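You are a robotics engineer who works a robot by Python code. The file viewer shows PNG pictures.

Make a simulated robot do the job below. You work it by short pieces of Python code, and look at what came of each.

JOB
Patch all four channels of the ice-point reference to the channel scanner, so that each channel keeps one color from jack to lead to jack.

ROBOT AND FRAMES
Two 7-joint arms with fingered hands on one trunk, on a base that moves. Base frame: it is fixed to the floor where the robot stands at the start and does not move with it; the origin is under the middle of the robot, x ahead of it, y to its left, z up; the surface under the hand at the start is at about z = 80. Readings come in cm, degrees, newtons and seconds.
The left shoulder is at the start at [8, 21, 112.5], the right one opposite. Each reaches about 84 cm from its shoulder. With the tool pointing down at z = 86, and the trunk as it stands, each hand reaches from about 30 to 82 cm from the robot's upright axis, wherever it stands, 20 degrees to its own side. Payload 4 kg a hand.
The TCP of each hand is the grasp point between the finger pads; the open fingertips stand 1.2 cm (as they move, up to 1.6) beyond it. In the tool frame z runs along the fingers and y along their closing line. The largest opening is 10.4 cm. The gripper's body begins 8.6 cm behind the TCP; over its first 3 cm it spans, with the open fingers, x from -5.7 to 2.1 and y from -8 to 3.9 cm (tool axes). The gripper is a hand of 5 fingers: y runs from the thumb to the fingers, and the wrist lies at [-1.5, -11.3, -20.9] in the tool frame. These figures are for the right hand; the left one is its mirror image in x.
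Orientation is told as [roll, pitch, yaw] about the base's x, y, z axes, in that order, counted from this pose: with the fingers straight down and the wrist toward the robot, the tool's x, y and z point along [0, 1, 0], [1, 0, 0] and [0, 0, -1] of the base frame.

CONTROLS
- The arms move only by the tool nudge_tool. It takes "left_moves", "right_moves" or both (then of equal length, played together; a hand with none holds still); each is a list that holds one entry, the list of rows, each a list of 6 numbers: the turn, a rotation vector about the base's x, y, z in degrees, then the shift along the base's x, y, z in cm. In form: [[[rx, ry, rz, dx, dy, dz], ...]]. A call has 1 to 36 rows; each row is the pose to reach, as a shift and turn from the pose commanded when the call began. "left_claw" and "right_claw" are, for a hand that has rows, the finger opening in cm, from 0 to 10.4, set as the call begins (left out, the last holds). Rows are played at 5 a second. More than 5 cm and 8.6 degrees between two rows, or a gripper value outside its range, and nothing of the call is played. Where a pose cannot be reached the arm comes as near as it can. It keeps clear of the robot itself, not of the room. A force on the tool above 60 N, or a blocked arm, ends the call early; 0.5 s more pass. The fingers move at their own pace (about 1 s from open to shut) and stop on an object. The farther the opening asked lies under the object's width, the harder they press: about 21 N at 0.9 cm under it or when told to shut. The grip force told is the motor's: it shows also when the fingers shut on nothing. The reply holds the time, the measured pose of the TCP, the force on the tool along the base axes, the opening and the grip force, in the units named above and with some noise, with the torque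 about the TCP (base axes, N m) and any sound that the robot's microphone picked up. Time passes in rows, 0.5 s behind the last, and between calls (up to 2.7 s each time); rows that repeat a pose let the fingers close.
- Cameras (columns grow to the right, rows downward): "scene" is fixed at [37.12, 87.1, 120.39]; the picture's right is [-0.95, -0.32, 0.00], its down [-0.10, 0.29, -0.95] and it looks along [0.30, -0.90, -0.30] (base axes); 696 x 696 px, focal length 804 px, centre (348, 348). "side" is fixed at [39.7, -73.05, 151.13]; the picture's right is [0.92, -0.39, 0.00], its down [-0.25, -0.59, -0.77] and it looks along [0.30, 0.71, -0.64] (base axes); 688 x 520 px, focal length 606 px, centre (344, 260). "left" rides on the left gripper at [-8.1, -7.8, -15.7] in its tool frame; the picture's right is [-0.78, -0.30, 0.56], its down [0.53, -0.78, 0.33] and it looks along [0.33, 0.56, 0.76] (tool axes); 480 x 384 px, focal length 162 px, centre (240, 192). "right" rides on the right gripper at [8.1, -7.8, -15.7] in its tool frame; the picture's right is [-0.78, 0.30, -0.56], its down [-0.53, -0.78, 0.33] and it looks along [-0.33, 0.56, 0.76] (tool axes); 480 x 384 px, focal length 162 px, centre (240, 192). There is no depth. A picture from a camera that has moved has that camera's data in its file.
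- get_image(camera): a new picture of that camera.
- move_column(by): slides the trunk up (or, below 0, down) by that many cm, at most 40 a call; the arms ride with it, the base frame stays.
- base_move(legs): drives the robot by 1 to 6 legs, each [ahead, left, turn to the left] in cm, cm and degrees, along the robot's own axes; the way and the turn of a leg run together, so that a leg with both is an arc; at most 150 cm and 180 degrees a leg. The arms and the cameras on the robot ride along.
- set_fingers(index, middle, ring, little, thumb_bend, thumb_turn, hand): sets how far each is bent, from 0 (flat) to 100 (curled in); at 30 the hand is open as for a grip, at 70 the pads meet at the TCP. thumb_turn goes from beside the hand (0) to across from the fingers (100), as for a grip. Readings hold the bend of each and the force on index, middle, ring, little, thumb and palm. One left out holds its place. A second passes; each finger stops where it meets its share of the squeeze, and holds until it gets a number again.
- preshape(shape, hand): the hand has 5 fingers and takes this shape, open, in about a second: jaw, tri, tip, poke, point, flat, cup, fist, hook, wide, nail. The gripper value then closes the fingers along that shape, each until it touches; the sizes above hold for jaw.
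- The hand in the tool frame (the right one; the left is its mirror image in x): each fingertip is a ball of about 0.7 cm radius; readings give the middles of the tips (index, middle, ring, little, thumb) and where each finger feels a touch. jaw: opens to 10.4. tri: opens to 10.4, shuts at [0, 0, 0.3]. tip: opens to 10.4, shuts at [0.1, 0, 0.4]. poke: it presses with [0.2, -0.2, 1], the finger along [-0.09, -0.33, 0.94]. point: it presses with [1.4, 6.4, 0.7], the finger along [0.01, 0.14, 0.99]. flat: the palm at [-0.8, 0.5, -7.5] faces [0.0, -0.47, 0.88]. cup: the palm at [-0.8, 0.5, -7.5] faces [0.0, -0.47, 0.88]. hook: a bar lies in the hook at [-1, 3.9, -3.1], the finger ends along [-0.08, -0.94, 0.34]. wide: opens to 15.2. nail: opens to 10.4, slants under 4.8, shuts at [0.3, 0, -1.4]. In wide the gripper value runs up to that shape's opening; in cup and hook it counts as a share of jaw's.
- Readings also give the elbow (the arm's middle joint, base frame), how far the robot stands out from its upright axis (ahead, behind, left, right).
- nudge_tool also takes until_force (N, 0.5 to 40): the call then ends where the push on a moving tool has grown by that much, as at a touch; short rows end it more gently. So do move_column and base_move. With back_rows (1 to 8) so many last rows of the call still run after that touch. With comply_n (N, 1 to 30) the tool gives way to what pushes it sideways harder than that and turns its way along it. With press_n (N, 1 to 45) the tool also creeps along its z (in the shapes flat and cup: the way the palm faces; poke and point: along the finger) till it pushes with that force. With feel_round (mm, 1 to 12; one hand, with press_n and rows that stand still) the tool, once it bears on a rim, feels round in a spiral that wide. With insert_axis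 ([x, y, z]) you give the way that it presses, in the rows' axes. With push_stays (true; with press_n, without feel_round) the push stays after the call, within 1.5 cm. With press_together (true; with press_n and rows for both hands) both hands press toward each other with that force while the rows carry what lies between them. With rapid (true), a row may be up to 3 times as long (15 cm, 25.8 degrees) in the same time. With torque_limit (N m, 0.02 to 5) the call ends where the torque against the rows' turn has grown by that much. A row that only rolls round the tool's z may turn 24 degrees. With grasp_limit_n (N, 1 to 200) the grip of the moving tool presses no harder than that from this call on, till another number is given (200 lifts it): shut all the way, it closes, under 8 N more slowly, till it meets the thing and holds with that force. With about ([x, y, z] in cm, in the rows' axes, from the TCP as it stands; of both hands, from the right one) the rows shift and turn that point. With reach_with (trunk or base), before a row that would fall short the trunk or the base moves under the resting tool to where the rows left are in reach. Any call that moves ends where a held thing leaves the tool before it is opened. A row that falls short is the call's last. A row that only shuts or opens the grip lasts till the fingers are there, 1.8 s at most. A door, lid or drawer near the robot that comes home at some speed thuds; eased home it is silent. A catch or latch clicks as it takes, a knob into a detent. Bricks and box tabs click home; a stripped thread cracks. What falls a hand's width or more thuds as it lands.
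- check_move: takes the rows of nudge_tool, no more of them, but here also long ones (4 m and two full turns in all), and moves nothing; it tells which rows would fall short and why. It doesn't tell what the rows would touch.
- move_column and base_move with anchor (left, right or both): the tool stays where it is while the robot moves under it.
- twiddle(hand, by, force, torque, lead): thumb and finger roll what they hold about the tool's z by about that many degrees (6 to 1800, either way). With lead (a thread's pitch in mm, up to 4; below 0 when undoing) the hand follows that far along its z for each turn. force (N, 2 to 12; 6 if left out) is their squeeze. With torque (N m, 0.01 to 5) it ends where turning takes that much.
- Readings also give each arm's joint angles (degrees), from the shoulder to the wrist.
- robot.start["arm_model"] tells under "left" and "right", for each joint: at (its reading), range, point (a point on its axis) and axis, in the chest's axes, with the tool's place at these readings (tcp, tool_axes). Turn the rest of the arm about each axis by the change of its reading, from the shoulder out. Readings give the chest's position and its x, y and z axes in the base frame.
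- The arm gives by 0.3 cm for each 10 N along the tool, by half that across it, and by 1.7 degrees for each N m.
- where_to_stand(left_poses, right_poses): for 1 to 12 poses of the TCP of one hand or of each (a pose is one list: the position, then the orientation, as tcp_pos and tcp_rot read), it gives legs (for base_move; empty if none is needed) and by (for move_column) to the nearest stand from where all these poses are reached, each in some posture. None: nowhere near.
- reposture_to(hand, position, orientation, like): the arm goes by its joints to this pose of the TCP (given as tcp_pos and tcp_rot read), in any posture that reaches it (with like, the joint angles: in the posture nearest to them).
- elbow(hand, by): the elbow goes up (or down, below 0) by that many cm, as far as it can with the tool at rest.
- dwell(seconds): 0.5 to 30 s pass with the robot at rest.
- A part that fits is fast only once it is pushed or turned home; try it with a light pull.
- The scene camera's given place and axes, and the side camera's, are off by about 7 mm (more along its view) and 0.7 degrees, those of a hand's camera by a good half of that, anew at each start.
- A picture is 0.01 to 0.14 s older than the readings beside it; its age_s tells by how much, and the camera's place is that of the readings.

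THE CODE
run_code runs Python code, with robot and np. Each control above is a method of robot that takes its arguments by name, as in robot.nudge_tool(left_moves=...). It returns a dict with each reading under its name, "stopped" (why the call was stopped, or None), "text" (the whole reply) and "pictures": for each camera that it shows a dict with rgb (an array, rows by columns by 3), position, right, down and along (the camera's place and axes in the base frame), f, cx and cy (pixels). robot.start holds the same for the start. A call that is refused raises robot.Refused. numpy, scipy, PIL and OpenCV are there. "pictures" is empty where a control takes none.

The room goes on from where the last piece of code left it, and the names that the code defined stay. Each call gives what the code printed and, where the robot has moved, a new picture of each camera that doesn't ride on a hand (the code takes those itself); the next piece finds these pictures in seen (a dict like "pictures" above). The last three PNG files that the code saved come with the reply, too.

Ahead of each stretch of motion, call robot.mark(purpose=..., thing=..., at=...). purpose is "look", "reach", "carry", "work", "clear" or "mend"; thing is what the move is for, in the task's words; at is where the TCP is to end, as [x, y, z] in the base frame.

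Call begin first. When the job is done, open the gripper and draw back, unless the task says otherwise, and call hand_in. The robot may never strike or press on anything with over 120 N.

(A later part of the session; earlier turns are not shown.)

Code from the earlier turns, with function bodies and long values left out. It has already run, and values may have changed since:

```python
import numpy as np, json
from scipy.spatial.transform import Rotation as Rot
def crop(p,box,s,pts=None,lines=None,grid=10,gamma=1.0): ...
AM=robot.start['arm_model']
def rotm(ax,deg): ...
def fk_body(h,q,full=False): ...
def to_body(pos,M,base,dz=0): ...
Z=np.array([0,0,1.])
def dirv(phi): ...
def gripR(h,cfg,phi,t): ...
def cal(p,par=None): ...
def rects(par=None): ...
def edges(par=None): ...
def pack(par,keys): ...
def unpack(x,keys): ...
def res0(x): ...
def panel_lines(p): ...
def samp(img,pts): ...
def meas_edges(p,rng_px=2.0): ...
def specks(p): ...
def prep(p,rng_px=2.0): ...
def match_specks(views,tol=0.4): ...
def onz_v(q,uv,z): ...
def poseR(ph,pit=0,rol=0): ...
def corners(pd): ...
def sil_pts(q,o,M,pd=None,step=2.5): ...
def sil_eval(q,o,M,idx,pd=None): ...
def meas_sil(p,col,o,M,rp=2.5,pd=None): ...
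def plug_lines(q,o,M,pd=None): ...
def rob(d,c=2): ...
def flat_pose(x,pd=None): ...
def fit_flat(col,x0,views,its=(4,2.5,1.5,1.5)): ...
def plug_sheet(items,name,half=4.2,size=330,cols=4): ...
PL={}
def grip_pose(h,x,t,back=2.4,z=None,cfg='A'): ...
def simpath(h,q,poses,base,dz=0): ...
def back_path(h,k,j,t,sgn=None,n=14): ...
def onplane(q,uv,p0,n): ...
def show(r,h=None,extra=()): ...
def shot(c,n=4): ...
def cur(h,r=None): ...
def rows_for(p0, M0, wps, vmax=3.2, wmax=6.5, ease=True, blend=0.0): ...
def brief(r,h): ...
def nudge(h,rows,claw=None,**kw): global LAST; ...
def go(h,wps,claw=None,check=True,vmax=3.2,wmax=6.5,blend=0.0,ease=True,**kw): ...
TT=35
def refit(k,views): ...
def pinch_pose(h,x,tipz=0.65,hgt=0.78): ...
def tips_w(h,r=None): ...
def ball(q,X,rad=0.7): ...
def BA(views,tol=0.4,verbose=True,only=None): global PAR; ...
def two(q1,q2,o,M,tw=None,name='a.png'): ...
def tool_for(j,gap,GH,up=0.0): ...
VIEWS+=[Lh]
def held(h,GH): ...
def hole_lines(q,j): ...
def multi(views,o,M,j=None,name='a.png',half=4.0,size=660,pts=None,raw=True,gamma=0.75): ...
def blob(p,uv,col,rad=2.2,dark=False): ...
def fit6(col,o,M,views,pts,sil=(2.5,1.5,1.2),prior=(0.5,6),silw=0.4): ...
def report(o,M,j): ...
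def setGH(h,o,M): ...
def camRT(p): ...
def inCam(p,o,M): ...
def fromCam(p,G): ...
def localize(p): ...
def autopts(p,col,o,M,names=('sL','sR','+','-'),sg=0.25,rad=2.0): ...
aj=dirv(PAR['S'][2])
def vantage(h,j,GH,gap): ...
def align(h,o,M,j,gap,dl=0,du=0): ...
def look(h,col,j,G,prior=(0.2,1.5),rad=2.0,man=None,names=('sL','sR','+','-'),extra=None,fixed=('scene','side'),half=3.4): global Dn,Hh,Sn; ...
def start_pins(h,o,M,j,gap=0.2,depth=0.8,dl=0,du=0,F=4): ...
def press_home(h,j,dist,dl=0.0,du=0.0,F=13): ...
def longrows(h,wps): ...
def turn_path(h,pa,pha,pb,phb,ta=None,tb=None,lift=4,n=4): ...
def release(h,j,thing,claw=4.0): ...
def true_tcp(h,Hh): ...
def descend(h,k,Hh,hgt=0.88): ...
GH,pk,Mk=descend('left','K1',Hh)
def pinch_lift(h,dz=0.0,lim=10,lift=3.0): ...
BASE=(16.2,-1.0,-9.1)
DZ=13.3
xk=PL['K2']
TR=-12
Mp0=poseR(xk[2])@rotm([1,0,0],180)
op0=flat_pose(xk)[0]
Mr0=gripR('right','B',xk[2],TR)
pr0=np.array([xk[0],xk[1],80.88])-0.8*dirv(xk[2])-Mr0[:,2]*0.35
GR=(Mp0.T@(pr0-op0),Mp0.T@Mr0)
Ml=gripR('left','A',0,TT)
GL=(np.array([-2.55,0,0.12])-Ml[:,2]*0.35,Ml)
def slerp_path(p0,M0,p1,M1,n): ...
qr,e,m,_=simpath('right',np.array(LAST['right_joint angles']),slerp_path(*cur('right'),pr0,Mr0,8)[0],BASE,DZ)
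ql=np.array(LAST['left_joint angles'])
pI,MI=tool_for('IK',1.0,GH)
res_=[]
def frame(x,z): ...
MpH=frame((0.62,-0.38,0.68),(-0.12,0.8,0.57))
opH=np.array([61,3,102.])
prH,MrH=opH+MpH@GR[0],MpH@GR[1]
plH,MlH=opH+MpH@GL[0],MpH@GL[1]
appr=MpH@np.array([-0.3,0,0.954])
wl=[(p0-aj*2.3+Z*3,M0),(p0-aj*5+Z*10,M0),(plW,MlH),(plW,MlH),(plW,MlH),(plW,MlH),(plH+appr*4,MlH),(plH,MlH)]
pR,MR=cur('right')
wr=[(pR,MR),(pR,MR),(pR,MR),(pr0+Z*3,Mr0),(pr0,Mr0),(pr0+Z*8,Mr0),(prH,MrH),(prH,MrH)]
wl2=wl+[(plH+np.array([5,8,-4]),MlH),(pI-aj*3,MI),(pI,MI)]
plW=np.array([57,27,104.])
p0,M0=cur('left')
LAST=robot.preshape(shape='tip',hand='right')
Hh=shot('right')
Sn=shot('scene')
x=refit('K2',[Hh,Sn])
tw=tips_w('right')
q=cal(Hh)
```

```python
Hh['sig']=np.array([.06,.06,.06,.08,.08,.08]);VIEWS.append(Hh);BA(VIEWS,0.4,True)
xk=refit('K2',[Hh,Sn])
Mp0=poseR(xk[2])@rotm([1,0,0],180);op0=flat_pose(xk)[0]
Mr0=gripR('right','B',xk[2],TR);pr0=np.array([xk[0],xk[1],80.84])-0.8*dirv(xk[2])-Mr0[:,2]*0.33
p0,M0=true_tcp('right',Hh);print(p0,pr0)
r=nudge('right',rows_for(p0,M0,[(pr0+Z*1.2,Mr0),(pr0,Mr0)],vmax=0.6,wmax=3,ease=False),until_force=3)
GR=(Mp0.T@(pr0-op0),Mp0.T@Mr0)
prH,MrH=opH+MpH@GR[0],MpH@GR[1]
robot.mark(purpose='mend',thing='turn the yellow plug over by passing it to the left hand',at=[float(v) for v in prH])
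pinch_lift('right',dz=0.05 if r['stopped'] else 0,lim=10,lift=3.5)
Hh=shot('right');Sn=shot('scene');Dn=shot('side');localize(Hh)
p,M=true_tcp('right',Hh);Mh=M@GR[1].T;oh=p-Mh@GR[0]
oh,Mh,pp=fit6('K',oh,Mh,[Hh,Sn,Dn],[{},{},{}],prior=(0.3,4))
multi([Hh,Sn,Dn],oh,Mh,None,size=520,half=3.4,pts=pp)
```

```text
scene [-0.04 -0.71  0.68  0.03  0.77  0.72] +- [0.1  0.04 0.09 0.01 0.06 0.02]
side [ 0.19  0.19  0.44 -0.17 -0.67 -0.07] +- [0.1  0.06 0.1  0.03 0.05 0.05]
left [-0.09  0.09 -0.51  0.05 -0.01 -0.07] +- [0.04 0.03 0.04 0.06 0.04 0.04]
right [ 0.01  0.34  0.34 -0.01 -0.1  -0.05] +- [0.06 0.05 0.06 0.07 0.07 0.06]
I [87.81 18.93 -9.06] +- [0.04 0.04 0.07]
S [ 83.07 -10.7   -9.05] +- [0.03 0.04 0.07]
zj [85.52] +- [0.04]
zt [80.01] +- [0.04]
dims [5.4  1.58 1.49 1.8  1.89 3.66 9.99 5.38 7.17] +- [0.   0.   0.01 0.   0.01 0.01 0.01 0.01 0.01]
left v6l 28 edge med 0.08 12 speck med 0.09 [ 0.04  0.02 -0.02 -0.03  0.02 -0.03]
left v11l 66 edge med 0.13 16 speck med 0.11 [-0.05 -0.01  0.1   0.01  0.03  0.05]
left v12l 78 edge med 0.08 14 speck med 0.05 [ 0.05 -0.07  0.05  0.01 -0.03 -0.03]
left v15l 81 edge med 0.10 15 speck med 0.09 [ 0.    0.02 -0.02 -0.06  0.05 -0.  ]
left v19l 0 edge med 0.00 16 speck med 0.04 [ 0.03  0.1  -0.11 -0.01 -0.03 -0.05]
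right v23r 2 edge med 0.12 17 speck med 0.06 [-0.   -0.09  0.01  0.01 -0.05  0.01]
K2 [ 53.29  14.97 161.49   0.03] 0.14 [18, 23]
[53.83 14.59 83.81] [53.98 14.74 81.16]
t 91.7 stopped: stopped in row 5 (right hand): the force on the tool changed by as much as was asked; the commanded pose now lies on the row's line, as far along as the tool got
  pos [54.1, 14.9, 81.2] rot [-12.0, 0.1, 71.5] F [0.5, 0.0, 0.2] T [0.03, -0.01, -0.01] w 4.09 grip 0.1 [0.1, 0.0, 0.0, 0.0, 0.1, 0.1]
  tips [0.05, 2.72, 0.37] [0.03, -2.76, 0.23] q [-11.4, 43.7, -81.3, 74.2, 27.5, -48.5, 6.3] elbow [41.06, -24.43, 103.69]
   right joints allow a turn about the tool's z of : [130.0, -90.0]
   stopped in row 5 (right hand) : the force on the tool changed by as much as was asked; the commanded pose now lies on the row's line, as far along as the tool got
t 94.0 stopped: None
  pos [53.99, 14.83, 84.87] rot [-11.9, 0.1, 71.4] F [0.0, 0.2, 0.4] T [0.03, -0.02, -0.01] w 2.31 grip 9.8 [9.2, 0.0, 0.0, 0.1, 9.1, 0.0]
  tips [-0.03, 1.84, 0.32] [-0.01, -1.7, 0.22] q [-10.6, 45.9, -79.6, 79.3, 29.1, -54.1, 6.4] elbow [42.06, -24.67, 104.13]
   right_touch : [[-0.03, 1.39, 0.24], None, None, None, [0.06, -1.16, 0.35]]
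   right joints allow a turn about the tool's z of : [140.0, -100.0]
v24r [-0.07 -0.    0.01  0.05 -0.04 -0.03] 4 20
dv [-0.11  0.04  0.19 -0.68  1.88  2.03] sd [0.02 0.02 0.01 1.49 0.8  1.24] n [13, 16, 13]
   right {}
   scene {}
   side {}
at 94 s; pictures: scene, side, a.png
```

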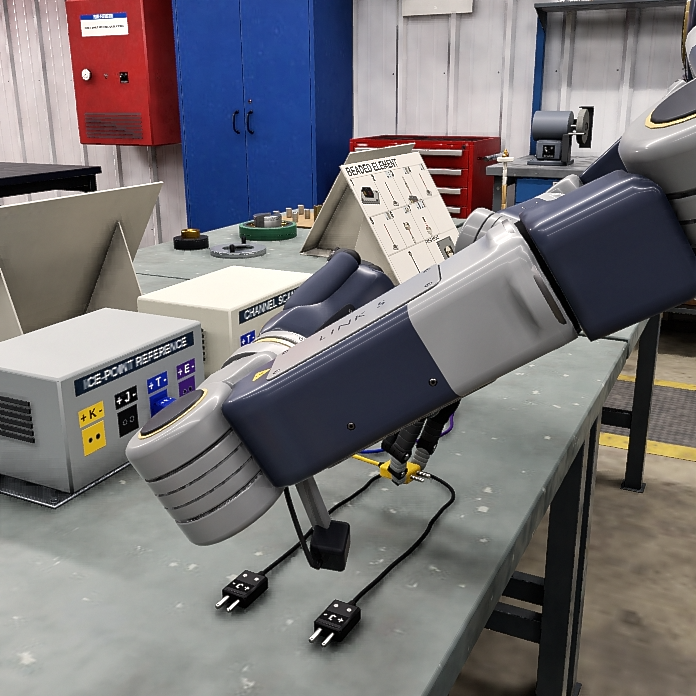

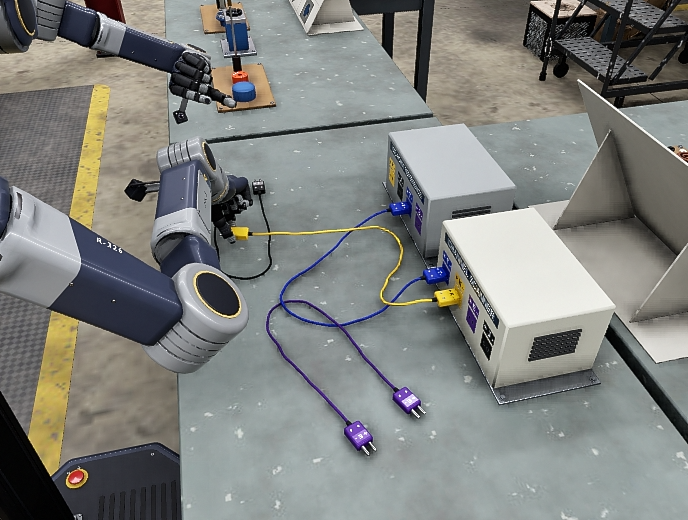

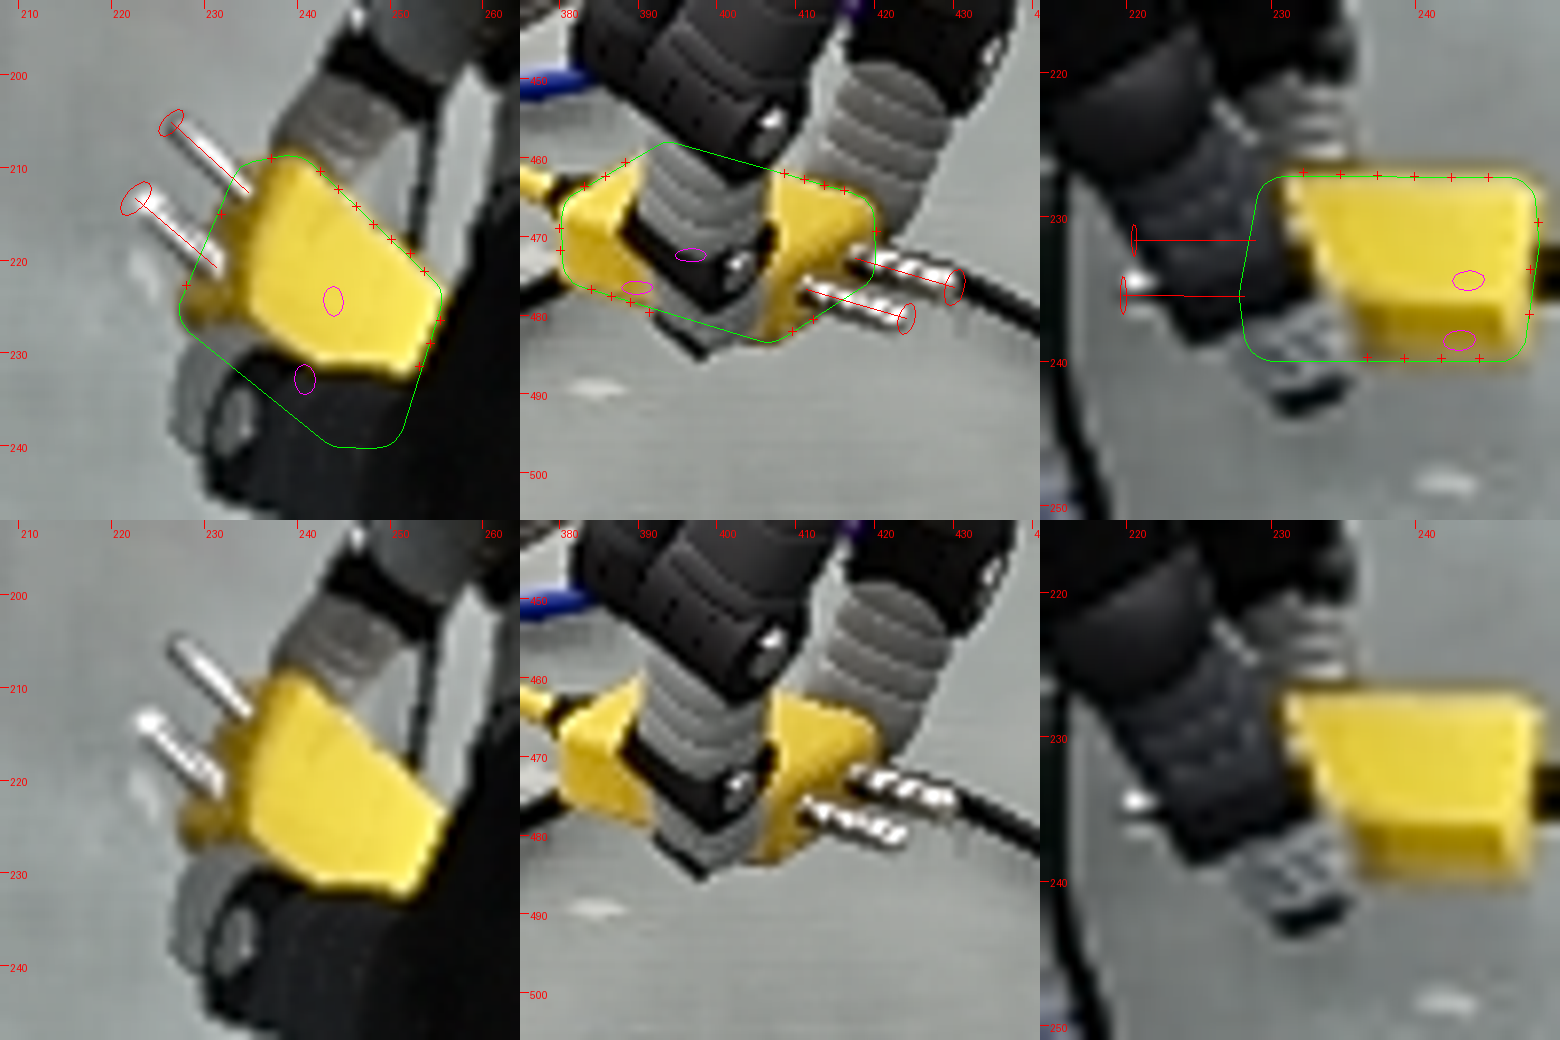

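```python
GCr=inCam(Hh,oh,Mh)
p,M=true_tcp('right',Hh);GR=(Mh.T@(p-oh),Mh.T@M);print(GR[0])
prH,MrH=opH+MpH@GR[0],MpH@GR[1]
p0,M0=cur('right')
sl,ang=slerp_path(p0,M0,prH,MrH,6);print(ang)
wr=[(p0+(prH-p0)*np.array([s,s,min(1,s*1.7)]),Mx) for (px,Mx),s in zip(sl,np.linspace(0,1,7)[1:])]
for px,Mx in wr: print(px,'wrist',px+Mx@np.array([-1.5,-11.3,-20.9]),'cam',px+Mx@np.array([8.1,-7.8,-15.7]),'knuck',px+Mx@np.array([-4,5,-7]),'pins',(Mx@GR[1].T)[:,0])
rr=rows_for(p0,M0,wr,blend=0.6);n=len(rr);print(n)
l0,ML0=cur('left')
rl=rows_for(l0,ML0,[(plH+appr*5,MlH)],vmax=2.2)
k=min(36-len(rl),n-len(rl)+5)
rl=[[0.]*6]*k+rl;rr=rr+[rr[-1]]*(len(rl)-n);print(len(rl),len(rr))
c=robot.check_move(left_moves=[rl],right_moves=[rr]);assert 'every row is in reach' in c['text'],c['text']
LAST=robot.nudge_tool(left_moves=[rl],right_moves=[rr]);brief(LAST,'left');brief(LAST,'right')
Hr=shot('right');Hl=shot('left');Sn=shot('scene');Dn=shot('side');localize(Hr);localize(Hl)
oh,Mh=fromCam(Hr,GCr);print(oh,opH)
oh,Mh,pp=fit6('K',oh,Mh,[Hr,Hl,Sn,Dn],[{},{},{},{}],prior=(0.2,3))
multi([Hr,Hl,Sn,Dn],oh,Mh,None,size=400,half=4.5,pts=pp)
```

```text
[-0.6  -0.08 -0.6 ]
141.2852860028677
[55.1  12.81 89.52] wrist [ 53.6   -0.71 109.06] cam [ 46.21   7.42 105.8 ] knuck [61.76 14.45 96.07] pins [-0.81  0.44  0.4 ]
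[56.21 10.79 94.17] wrist [ 58.17  -6.6  110.31] cam [ 51.71   2.83 111.18] knuck [64.69 10.14 98.37] pins [-0.56  0.42  0.71]
[57.32  8.77 98.82] wrist [ 60.85 -11.97 109.97] cam [ 56.7   -2.34 114.61] knuck [66.4   6.24 99.83] pins [-0.24  0.3   0.92]
[ 58.42   6.75 101.28] wrist [ 61.36 -16.25 106.68] cam [ 60.54  -7.54 114.1 ] knuck [66.81  3.07 98.8 ] pins [0.1  0.11 0.99]
[ 59.53   4.73 101.28] wrist [ 59.81 -19.08 101.13] cam [ 62.78 -12.27 109.86] knuck [66.02  0.81 95.57] pins [ 0.4  -0.13  0.9 ]
[ 60.64   2.7  101.28] wrist [ 56.64 -20.31  96.7 ] cam [ 63.21 -16.06 105.08] knuck [64.35 -0.48 93.15] pins [ 0.62 -0.38  0.68]
25
30 30
t 100.4 stopped: None
  pos [57.49, 8.7, 102.17] rot [84.9, -27.3, -150.2] F [0.3, -0.4, -0.1] T [0.03, 0.02, 0.0] w 4.23 grip 0.2 [0.1, 0.0, 0.0, 0.1, 0.0, 0.0]
  tips [-0.01, 2.88, 0.4] [-0.04, -3.02, 0.31] q [82.2, 64.5, -118.4, 84.0, -6.1, 80.2, -7.0] elbow [33.49, 44.94, 113.51]
   right_touch : [[-0.03, 1.33, 0.31], None, None, None, [0.01, -1.2, 0.3]]
   left joints allow a turn about the tool's z of : [120.0, -110.0]
   right joints allow a turn about the tool's z of : [100.0, -90.0]
t 100.4 stopped: None
  pos [60.53, 2.8, 101.34] rot [115.5, 25.4, 28.8] F [-0.1, -0.9, -0.2] T [-0.01, 0.03, -0.02] w 2.34 grip 10.2 [9.1, 0.0, 0.0, 0.1, 9.1, 0.0]
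  tips [-0.03, 1.84, 0.32] [-0.01, -1.7, 0.22] q [18.1, 18.9, -44.0, 72.7, 108.4, -60.9, 29.5] elbow [27.32, -28.11, 96.82]
   right_touch : [[-0.03, 1.33, 0.31], None, None, None, [0.01, -1.2, 0.3]]
   left joints allow a turn about the tool's z of : [120.0, -110.0]
   right joints allow a turn about the tool's z of : [100.0, -90.0]
v25r [ 0.01 -0.13  0.05 -0.01  0.08 -0.13] 37 21
v26l [-0.02 -0.04  0.01 -0.05 -0.06 -0.  ] 30 11
[ 61.03   2.96 102.02] [ 61.   3. 102.]
dv [-0.   -0.04  0.02  1.59  1.   -1.31] sd [0.05 0.04 0.05 1.77 1.07 1.31] n [16, 15, 0, 8]
   right {}
   left {}
   scene {}
   side {}
at 100 s; pictures: scene, side, a.png
```

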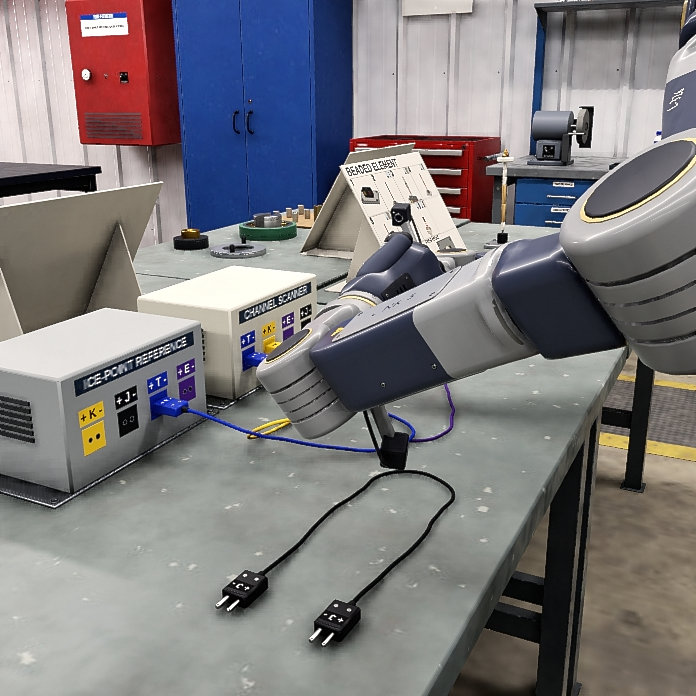

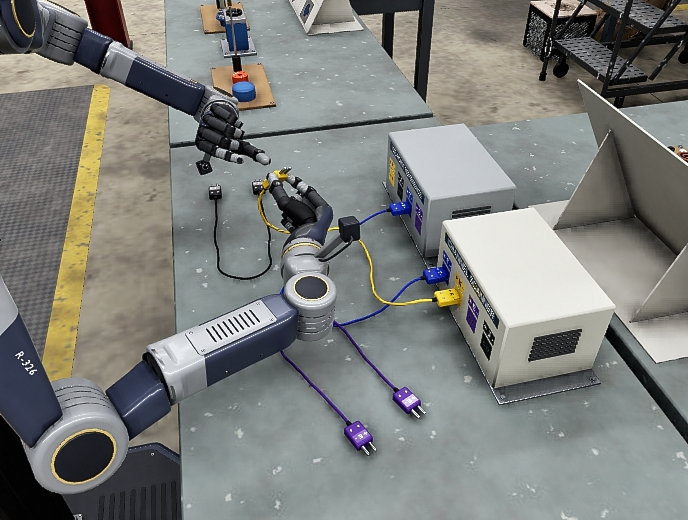

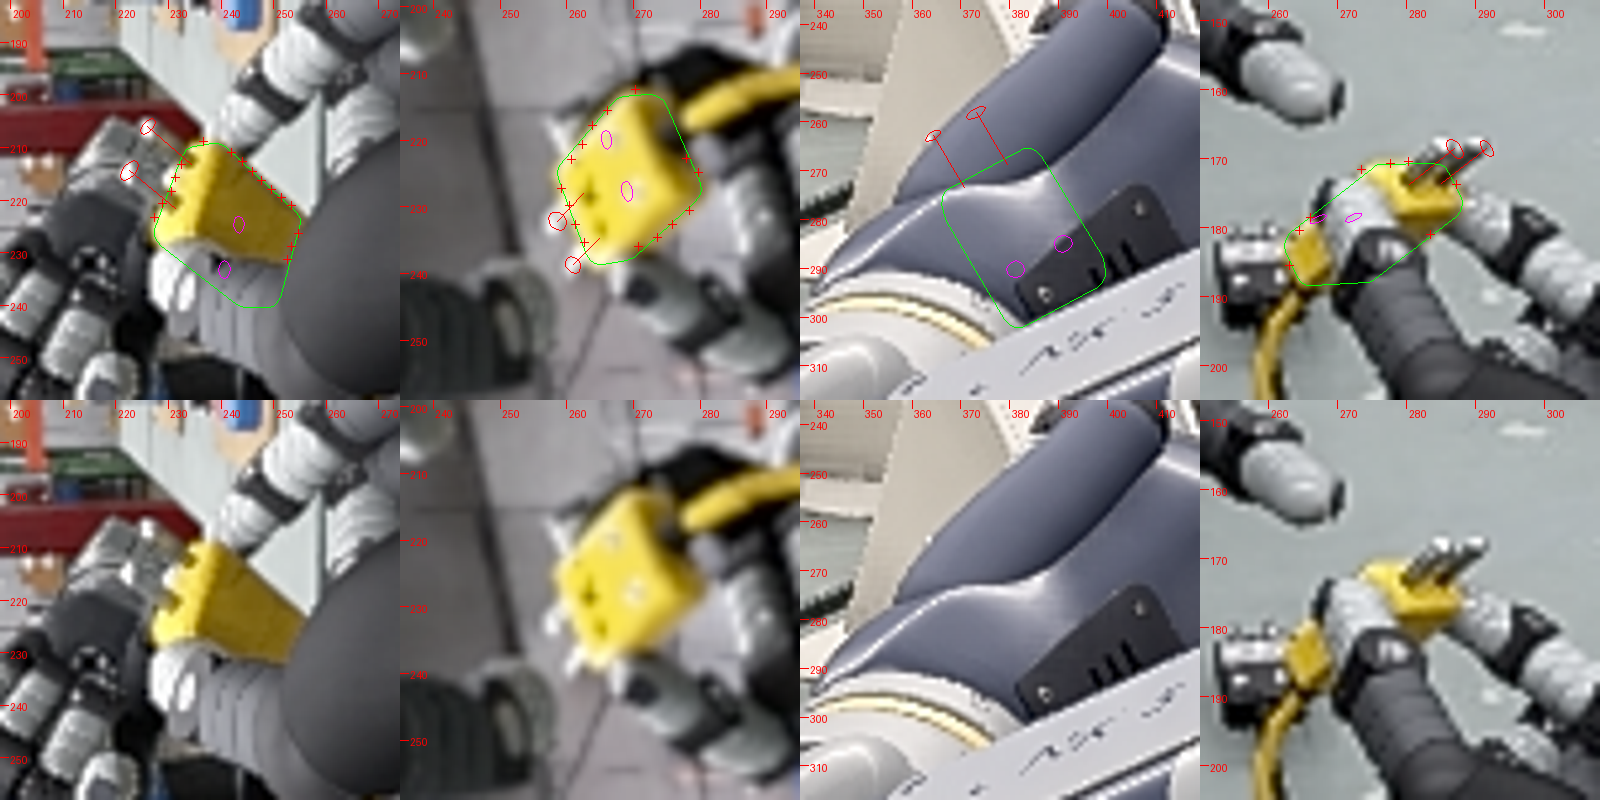

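```python
GL=(np.array([-2.45,0,0.08])-Ml[:,2]*0.35,Ml)
plH,MlH=oh+Mh@GL[0],Mh@GL[1];appr=Mh@np.array([-0.3,0,0.954])
p0,M0=true_tcp('left',Hl);print(p0,plH)
robot.mark(purpose='mend',thing='take the yellow plug over with the left hand',at=[float(v) for v in plH])
r=nudge('left',rows_for(p0,M0,[(plH+appr*2.5,MlH),(plH,MlH)],vmax=0.8,wmax=3,ease=False),until_force=3)
print(r['right_ft_force'])
assert r['stopped'] is None
r=nudge('left',[[0.]*6]*4,claw=0,grasp_limit_n=10);brief(r,'right')
Hr=shot('right');Hl=shot('left');Sn=shot('scene');Dn=shot('side');localize(Hr);localize(Hl)
oh,Mh=fromCam(Hr,GCr)
multi([Hr,Hl,Dn],oh,Mh,None,size=520,half=4.5)
```

```text
[ 57.46   8.67 102.2 ] [ 59.3    4.28 100.46]
t 102.8 stopped: None
  pos [59.37, 4.46, 100.29] rot [84.4, -25.3, -150.0] F [0.1, -0.8, -0.7] T [0.01, -0.01, 0.01] w 4.23 grip 0.1 [0.0, 0.0, 0.0, 0.0, 0.0, 0.0]
  tips [-0.01, 2.88, 0.4] [-0.04, -3.02, 0.31] q [74.8, 60.7, -116.3, 81.6, -7.6, 74.3, -8.6] elbow [36.38, 42.83, 111.75]
   right_touch : [[-0.06, 1.26, 0.24], None, None, None, [-0.03, -1.18, 0.31]]
   left joints allow a turn about the tool's z of : [110.0, -120.0]
[0.5, -0.1, -0.5]
t 105.1 stopped: None
  pos [59.32, 4.46, 100.32] rot [84.4, -25.3, -150.1] F [-0.6, -0.3, -0.2] T [0.01, -0.03, -0.01] w 1.97 grip 4.7 [6.6, 0.1, 0.0, 0.0, 4.3, 0.0]
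  tips [0.0, 1.86, 0.45] [-0.03, -1.78, 0.32] q [74.8, 60.7, -116.3, 81.7, -7.6, 74.4, -8.6] elbow [36.38, 42.83, 111.75]
   left_mean force : [-0.94, -0.42, 0.21]
   left_touch : [[0.01, 1.38, 0.55], None, None, None, [-0.03, -1.21, 0.26]]
   right_mean force : [0.82, 0.35, -0.36]
   right_touch : [[-0.02, 1.43, 0.33], None, None, None, [-0.14, -1.22, 0.31]]
   left joints allow a turn about the tool's z of : [110.0, -120.0]
t 105.1 stopped: None
  pos [60.56, 2.81, 101.33] rot [115.5, 25.4, 28.8] F [2.4, 1.2, -0.7] T [-0.03, -0.03, 0.0] w 2.36 grip 10.6 [9.8, 0.0, 0.0, 0.0, 8.5, 0.0]
  tips [-0.03, 1.84, 0.32] [0.03, -1.7, 0.21] q [18.0, 19.0, -44.0, 72.7, 108.4, -60.8, 29.5] elbow [27.32, -28.11, 96.82]
   left_mean force : [-0.94, -0.42, 0.21]
   left_touch : [[0.01, 1.38, 0.55], None, None, None, [-0.03, -1.21, 0.26]]
   right_mean force : [0.82, 0.35, -0.36]
   right_touch : [[-0.02, 1.43, 0.33], None, None, None, [-0.14, -1.22, 0.31]]
   left joints allow a turn about the tool's z of : [110.0, -120.0]
v27r [ 0.01 -0.13  0.04 -0.    0.08 -0.13] 46 14
v28l [-0.06 -0.02  0.11 -0.08  0.05 -0.03] 30 13
at 105 s; pictures: scene, side, a.png
```

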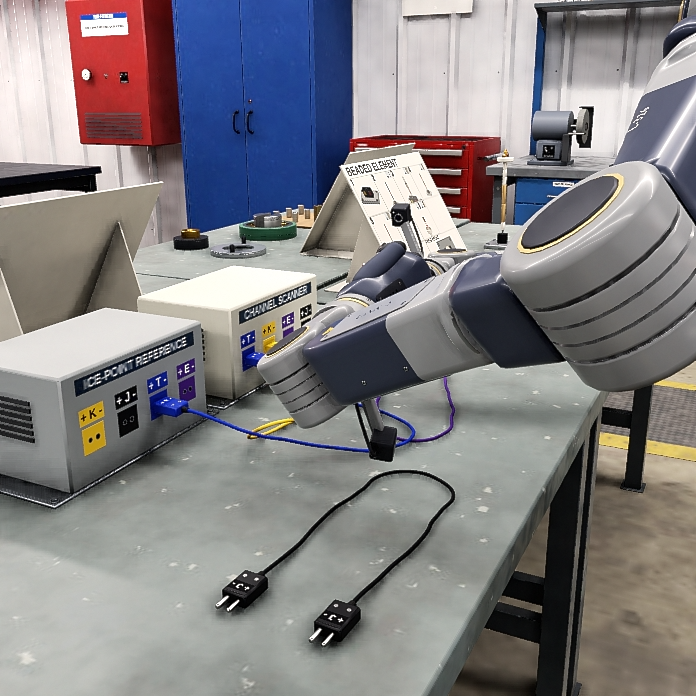

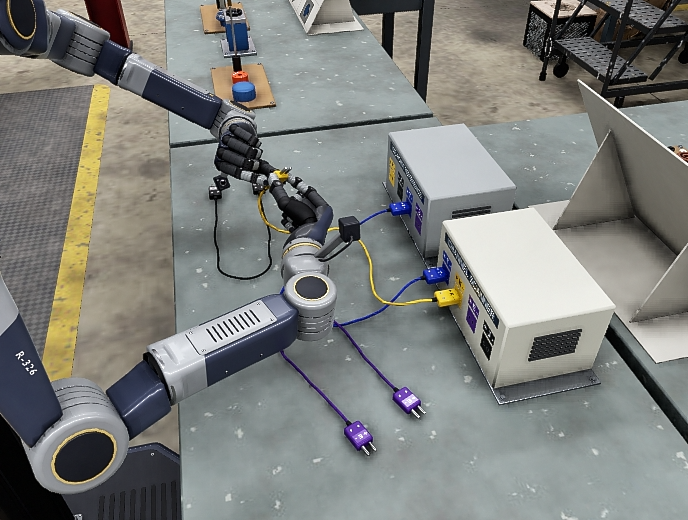

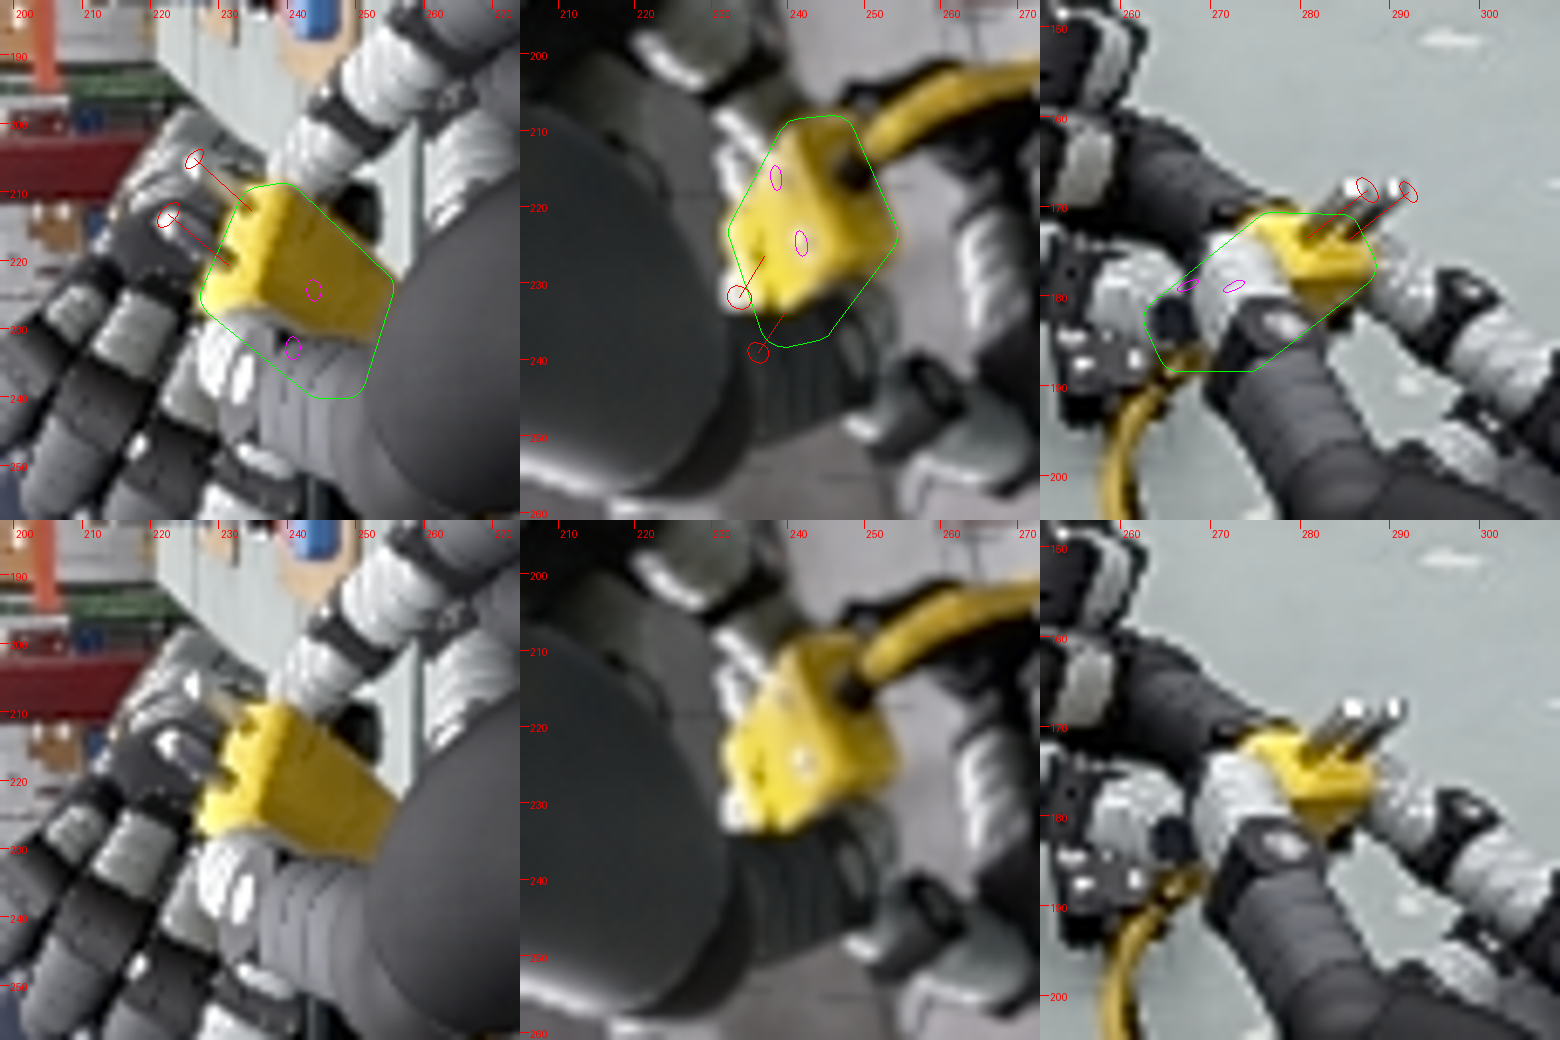

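```python
GCl=inCam(Hl,oh,Mh)
p,M=true_tcp('left',Hl);GH=(M.T@(oh-p),M.T@Mh);print(GH[0])
p0,M0=cur('right');back=-M0[:,2]
robot.mark(purpose='clear',thing='right hand off the yellow plug',at=[float(v) for v in p0+back*5])
r=nudge('right',[[0.]*6]*3+[[0,0,0,*map(float,back*d)] for d in(0.5,1.5,3,5)],claw=4.2);brief(r,'left')
assert r['left_finger forces'][0]>4 and r['left_grip_width']>1.8
pE,ME=pinch_pose('right',PL['E2'],0.33,0.88)
pt,Mt=tool_for('IK',1.0,GH)
robot.mark(purpose='carry',thing='yellow lead plug to the reference yellow jack',at=[float(v) for v in tool_for('IK',-1.5,GH)[0]])
p0,M0=cur('right');l0,ML0=cur('left')
rr=rows_for(p0,M0,[(np.array([64,-12,97.]),slerp_path(p0,M0,pE,ME,3)[0][0][1]),(pE+Z*8,ME),(pE+Z*3,ME)],blend=0.8,vmax=2.6,wmax=6)
rl=rows_for(l0,ML0,[(np.array([66,12,97.]),slerp_path(l0,ML0,pt,Mt,2)[0][0][1]),(pt-aj*4+Z*2,Mt),(pt,Mt)],blend=0.8,vmax=2.2,wmax=5)
rl=[[0.]*6]*2+rl;n=max(len(rl),len(rr));rl+=[rl[-1]]*(n-len(rl));rr+=[rr[-1]]*(n-len(rr));print(n)
c=robot.check_move(left_moves=[rl],right_moves=[rr]);assert 'every row is in reach' in c['text'],c['text']
LAST=robot.nudge_tool(left_moves=[rl],right_moves=[rr],right_claw=4.0);brief(LAST,'left');brief(LAST,'right')
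o,M=look('left','K','IK',GCl,prior=(0.3,3),names=())
```

```text
[ 1.96 -0.08  1.99]
t 107.8 stopped: None
  pos [61.99, -1.75, 99.43] rot [115.5, 25.4, 28.9] F [0.3, -0.1, -0.5] T [-0.04, 0.01, -0.01] w 4.34 grip 0.0 [0.0, 0.0, 0.0, 0.1, 0.0, 0.1]
  tips [-0.02, 2.79, 0.37] [-0.02, -2.92, 0.29] q [21.1, 21.0, -41.3, 66.1, 110.2, -68.4, 25.6] elbow [28.05, -29.08, 97.07]
   left_touch : [[0.04, 1.16, 0.34], None, None, None, [0.02, -1.29, 0.3]]
   right joints allow a turn about the tool's z of : [100.0, -80.0]
t 107.8 stopped: None
  pos [59.39, 4.41, 100.33] rot [84.4, -25.3, -150.0] F [0.5, -0.2, 0.2] T [-0.01, 0.02, 0.05] w 1.98 grip 4.4 [4.9, 0.1, 0.0, 0.1, 4.9, 0.1]
  tips [0.03, 1.71, 0.38] [0.01, -1.94, 0.26] q [74.7, 60.7, -116.2, 81.7, -7.6, 74.3, -8.6] elbow [36.56, 43.63, 111.83]
   left_touch : [[0.04, 1.16, 0.34], None, None, None, [0.02, -1.29, 0.3]]
   right joints allow a turn about the tool's z of : [100.0, -80.0]
30
t 114.2 stopped: None
  pos [82.7, 19.79, 86.09] rot [34.1, 1.5, -100.5] F [0.0, 0.8, 0.0] T [0.02, 0.04, 0.02] w 2.13 grip 4.8 [5.0, 0.0, 0.0, 0.1, 5.0, 0.0]
  tips [0.03, 1.71, 0.38] [0.01, -1.94, 0.26] q [46.0, 81.3, -128.3, 48.1, -7.6, 43.5, 32.8] elbow [50.08, 37.28, 122.23]
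   left_touch : [[0.05, 1.29, 0.39], None, None, None, [-0.06, -1.3, 0.33]]
   left joints allow a turn about the tool's z of : [210.0, -280.0]
   right joints allow a turn about the tool's z of : [140.0, -150.0]
t 114.2 stopped: None
  pos [67.69, -26.81, 84.08] rot [-35.1, 0.3, 16.1] F [0.5, -0.2, 0.1] T [0.01, -0.04, 0.02] w 4.06 grip 0.1 [0.0, 0.0, 0.0, 0.1, 0.0, 0.0]
  tips [-0.02, 2.72, 0.41] [-0.01, -2.82, 0.31] q [41.8, 43.2, -95.7, 87.6, -4.2, -66.1, 26.3] elbow [32.07, -40.38, 103.62]
   left_touch : [[0.05, 1.29, 0.39], None, None, None, [-0.06, -1.3, 0.33]]
   left joints allow a turn about the tool's z of : [210.0, -280.0]
   right joints allow a turn about the tool's z of : [140.0, -150.0]
v29l [-0.11 -0.06  0.07 -0.03  0.06  0.06] 24 18
pin tips rel. jack (in,left,up) [-1.07 -0.17  0.17]  yaw,pitch(nose down),roll [0.11 0.4  0.07]
dv [-0.12  0.07  0.01  0.47 -1.65 -0.7 ] sd [0.04 0.03 0.02 1.28 0.94 1.3 ] n [12, 12, 8]
   left {}
   scene {}
   side {}
pin tips rel. jack (in,left,up) [-1.19 -0.14  0.28]  yaw,pitch(nose down),roll [-0.6  -1.24  0.54]
at 114 s; pictures: scene, side, a.png
```

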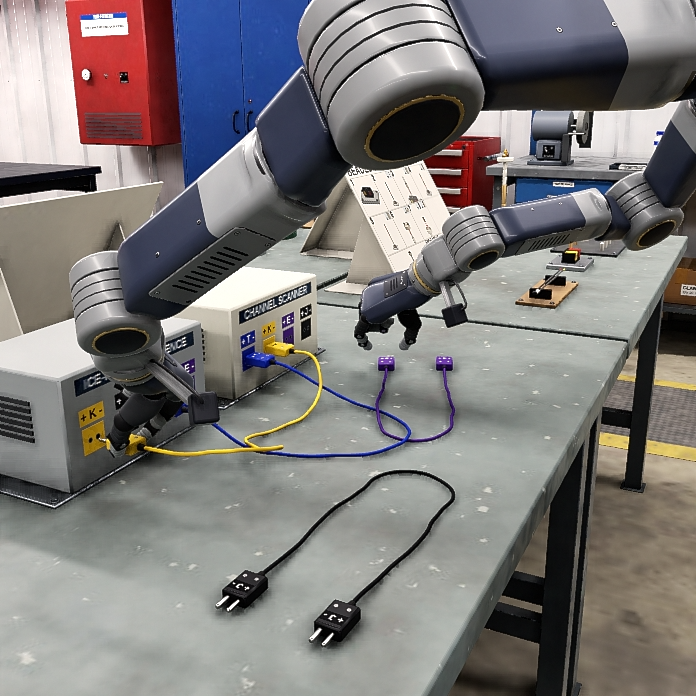

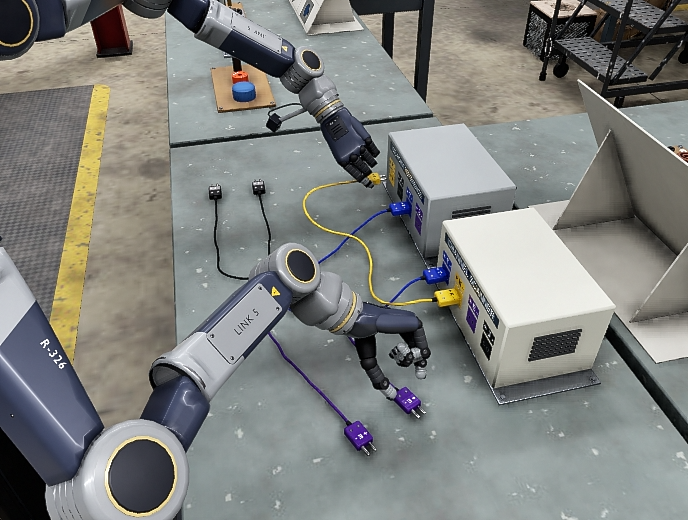

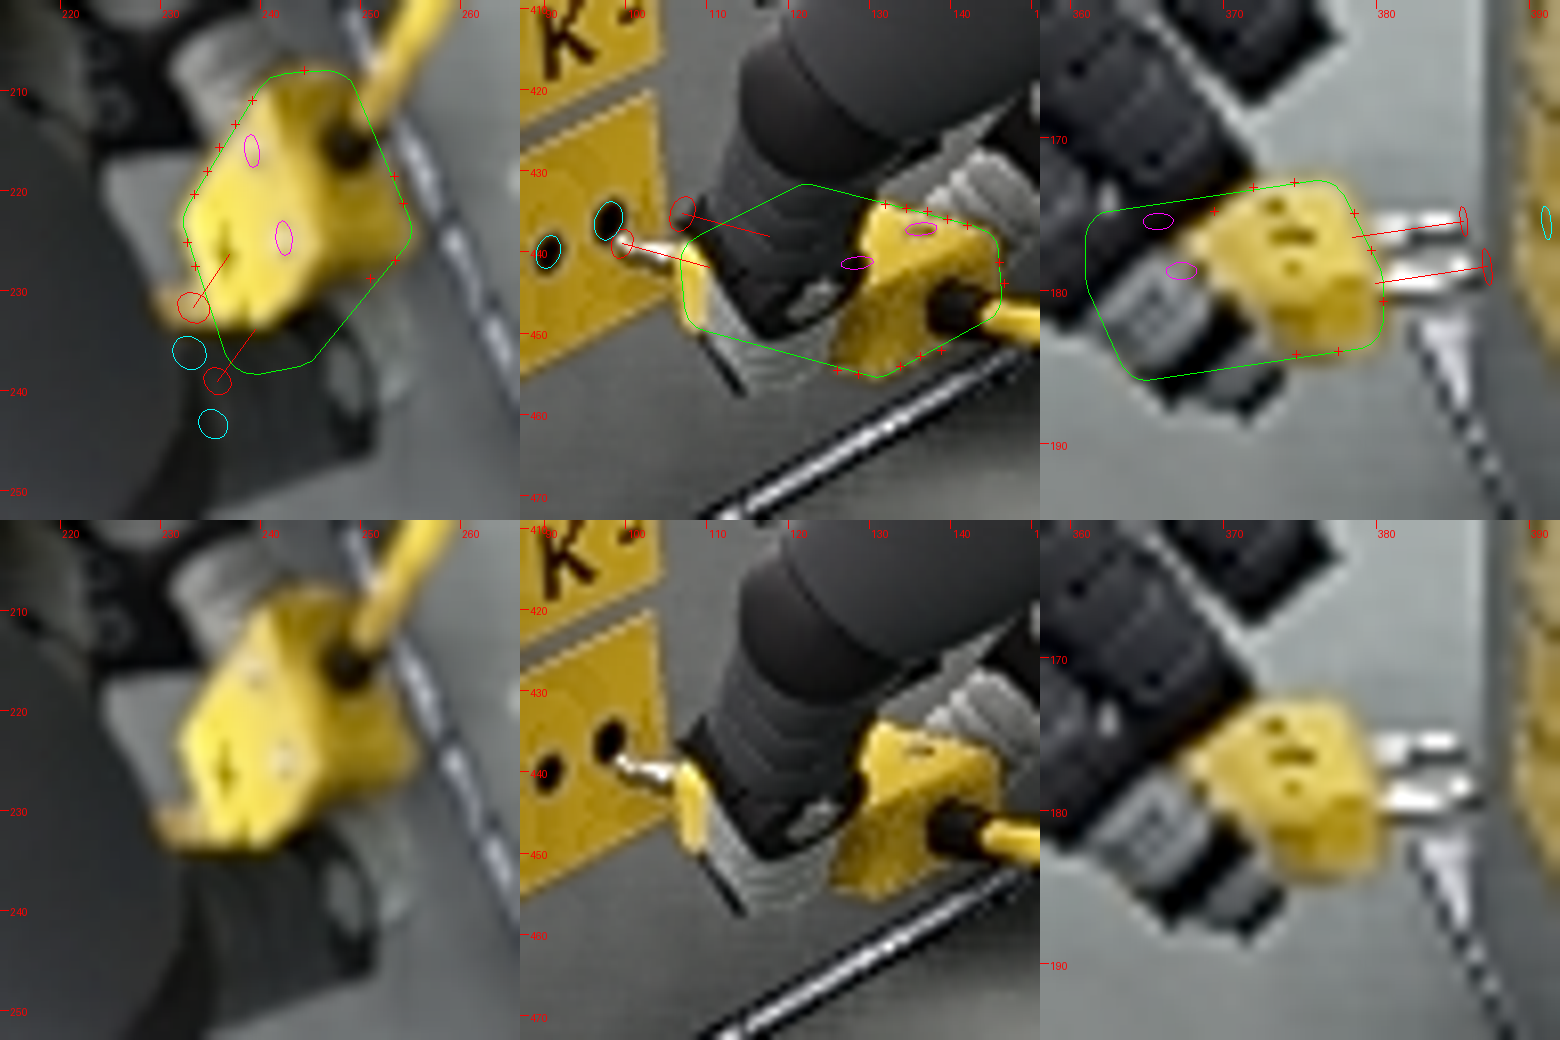

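```python
o4,M4,pp=fit6('K',o,M,[Hh,Sn,Dn],[{},{'pL':(np.array([99.6,439.5]),.4)},{'pL':(np.array([385.6,175.3]),.5),'pR':(np.array([386.9,178.5]),.5)}],prior=(0.3,3),sil=(1.5,1.2));report(o4,M4,'IK')
GC2=inCam(Hh,o4,M4)
robot.mark(purpose='work',thing='yellow plug into the reference yellow jack',at=[float(v) for v in align('left',o4,M4,'IK',-1.5)[0]])
r=start_pins('left',o4,M4,'IK',gap=0.3,dl=0.02,du=0)
o,M=look('left','K','IK',GC2,prior=(0.2,2),names=())
```

```text
dv [-0.01  0.02  0.01 -0.23  0.49  0.11] sd [0.03 0.03 0.02 1.13 0.56 0.77] n [12, 11, 7]
   left {}
   scene {'pL': [-0.08, -0.18]}
   side {'pL': [-0.01, 0.21], 'pR': [0.23, -0.04]}
pin tips rel. jack (in,left,up) [-1.2  -0.12  0.26]  yaw,pitch(nose down),roll [-0.49 -0.75  0.31]
t 117.2 stopped: stopped in row 11 (left hand): the force on the tool changed by as much as was asked; the commanded pose now lies on the row's line, as far along as the tool got
  pos [84.43, 19.46, 85.95] rot [33.4, 1.1, -100.1] F [-2.1, 0.2, -0.2] T [-0.03, 0.06, 0.0] w 1.85 grip 9.1 [9.6, 0.0, 0.0, 0.1, 9.4, 0.1]
  tips [0.03, 1.71, 0.38] [-0.03, -1.83, 0.27] q [42.5, 78.4, -125.5, 40.3, -10.3, 47.2, 34.9] elbow [50.85, 36.03, 120.83]
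   left_touch : [[-0.07, 1.22, 0.4], None, None, None, [0.07, -1.36, 0.3]]
   left joints allow a turn about the tool's z of : [220.0, -280.0]
   stopped in row 11 (left hand) : the force on the tool changed by as much as was asked; the commanded pose now lies on the row's line, as far along as the tool got
v30l [ 0.1   0.01 -0.05 -0.04  0.03 -0.  ] 22 15
pin tips rel. jack (in,left,up) [ 0.53 -0.04 -0.09]  yaw,pitch(nose down),roll [-0.04 -0.09 -0.02]
dv [-0.03  0.05  0.01 -0.06 -1.04  0.25] sd [0.04 0.03 0.02 1.18 1.04 1.21] n [10, 13, 8]
   left {}
   scene {}
   side {}
pin tips rel. jack (in,left,up) [ 0.5   0.03 -0.01]  yaw,pitch(nose down),roll [ 0.21 -1.13 -0.08]
at 117 s; pictures: scene, side, a.png
```

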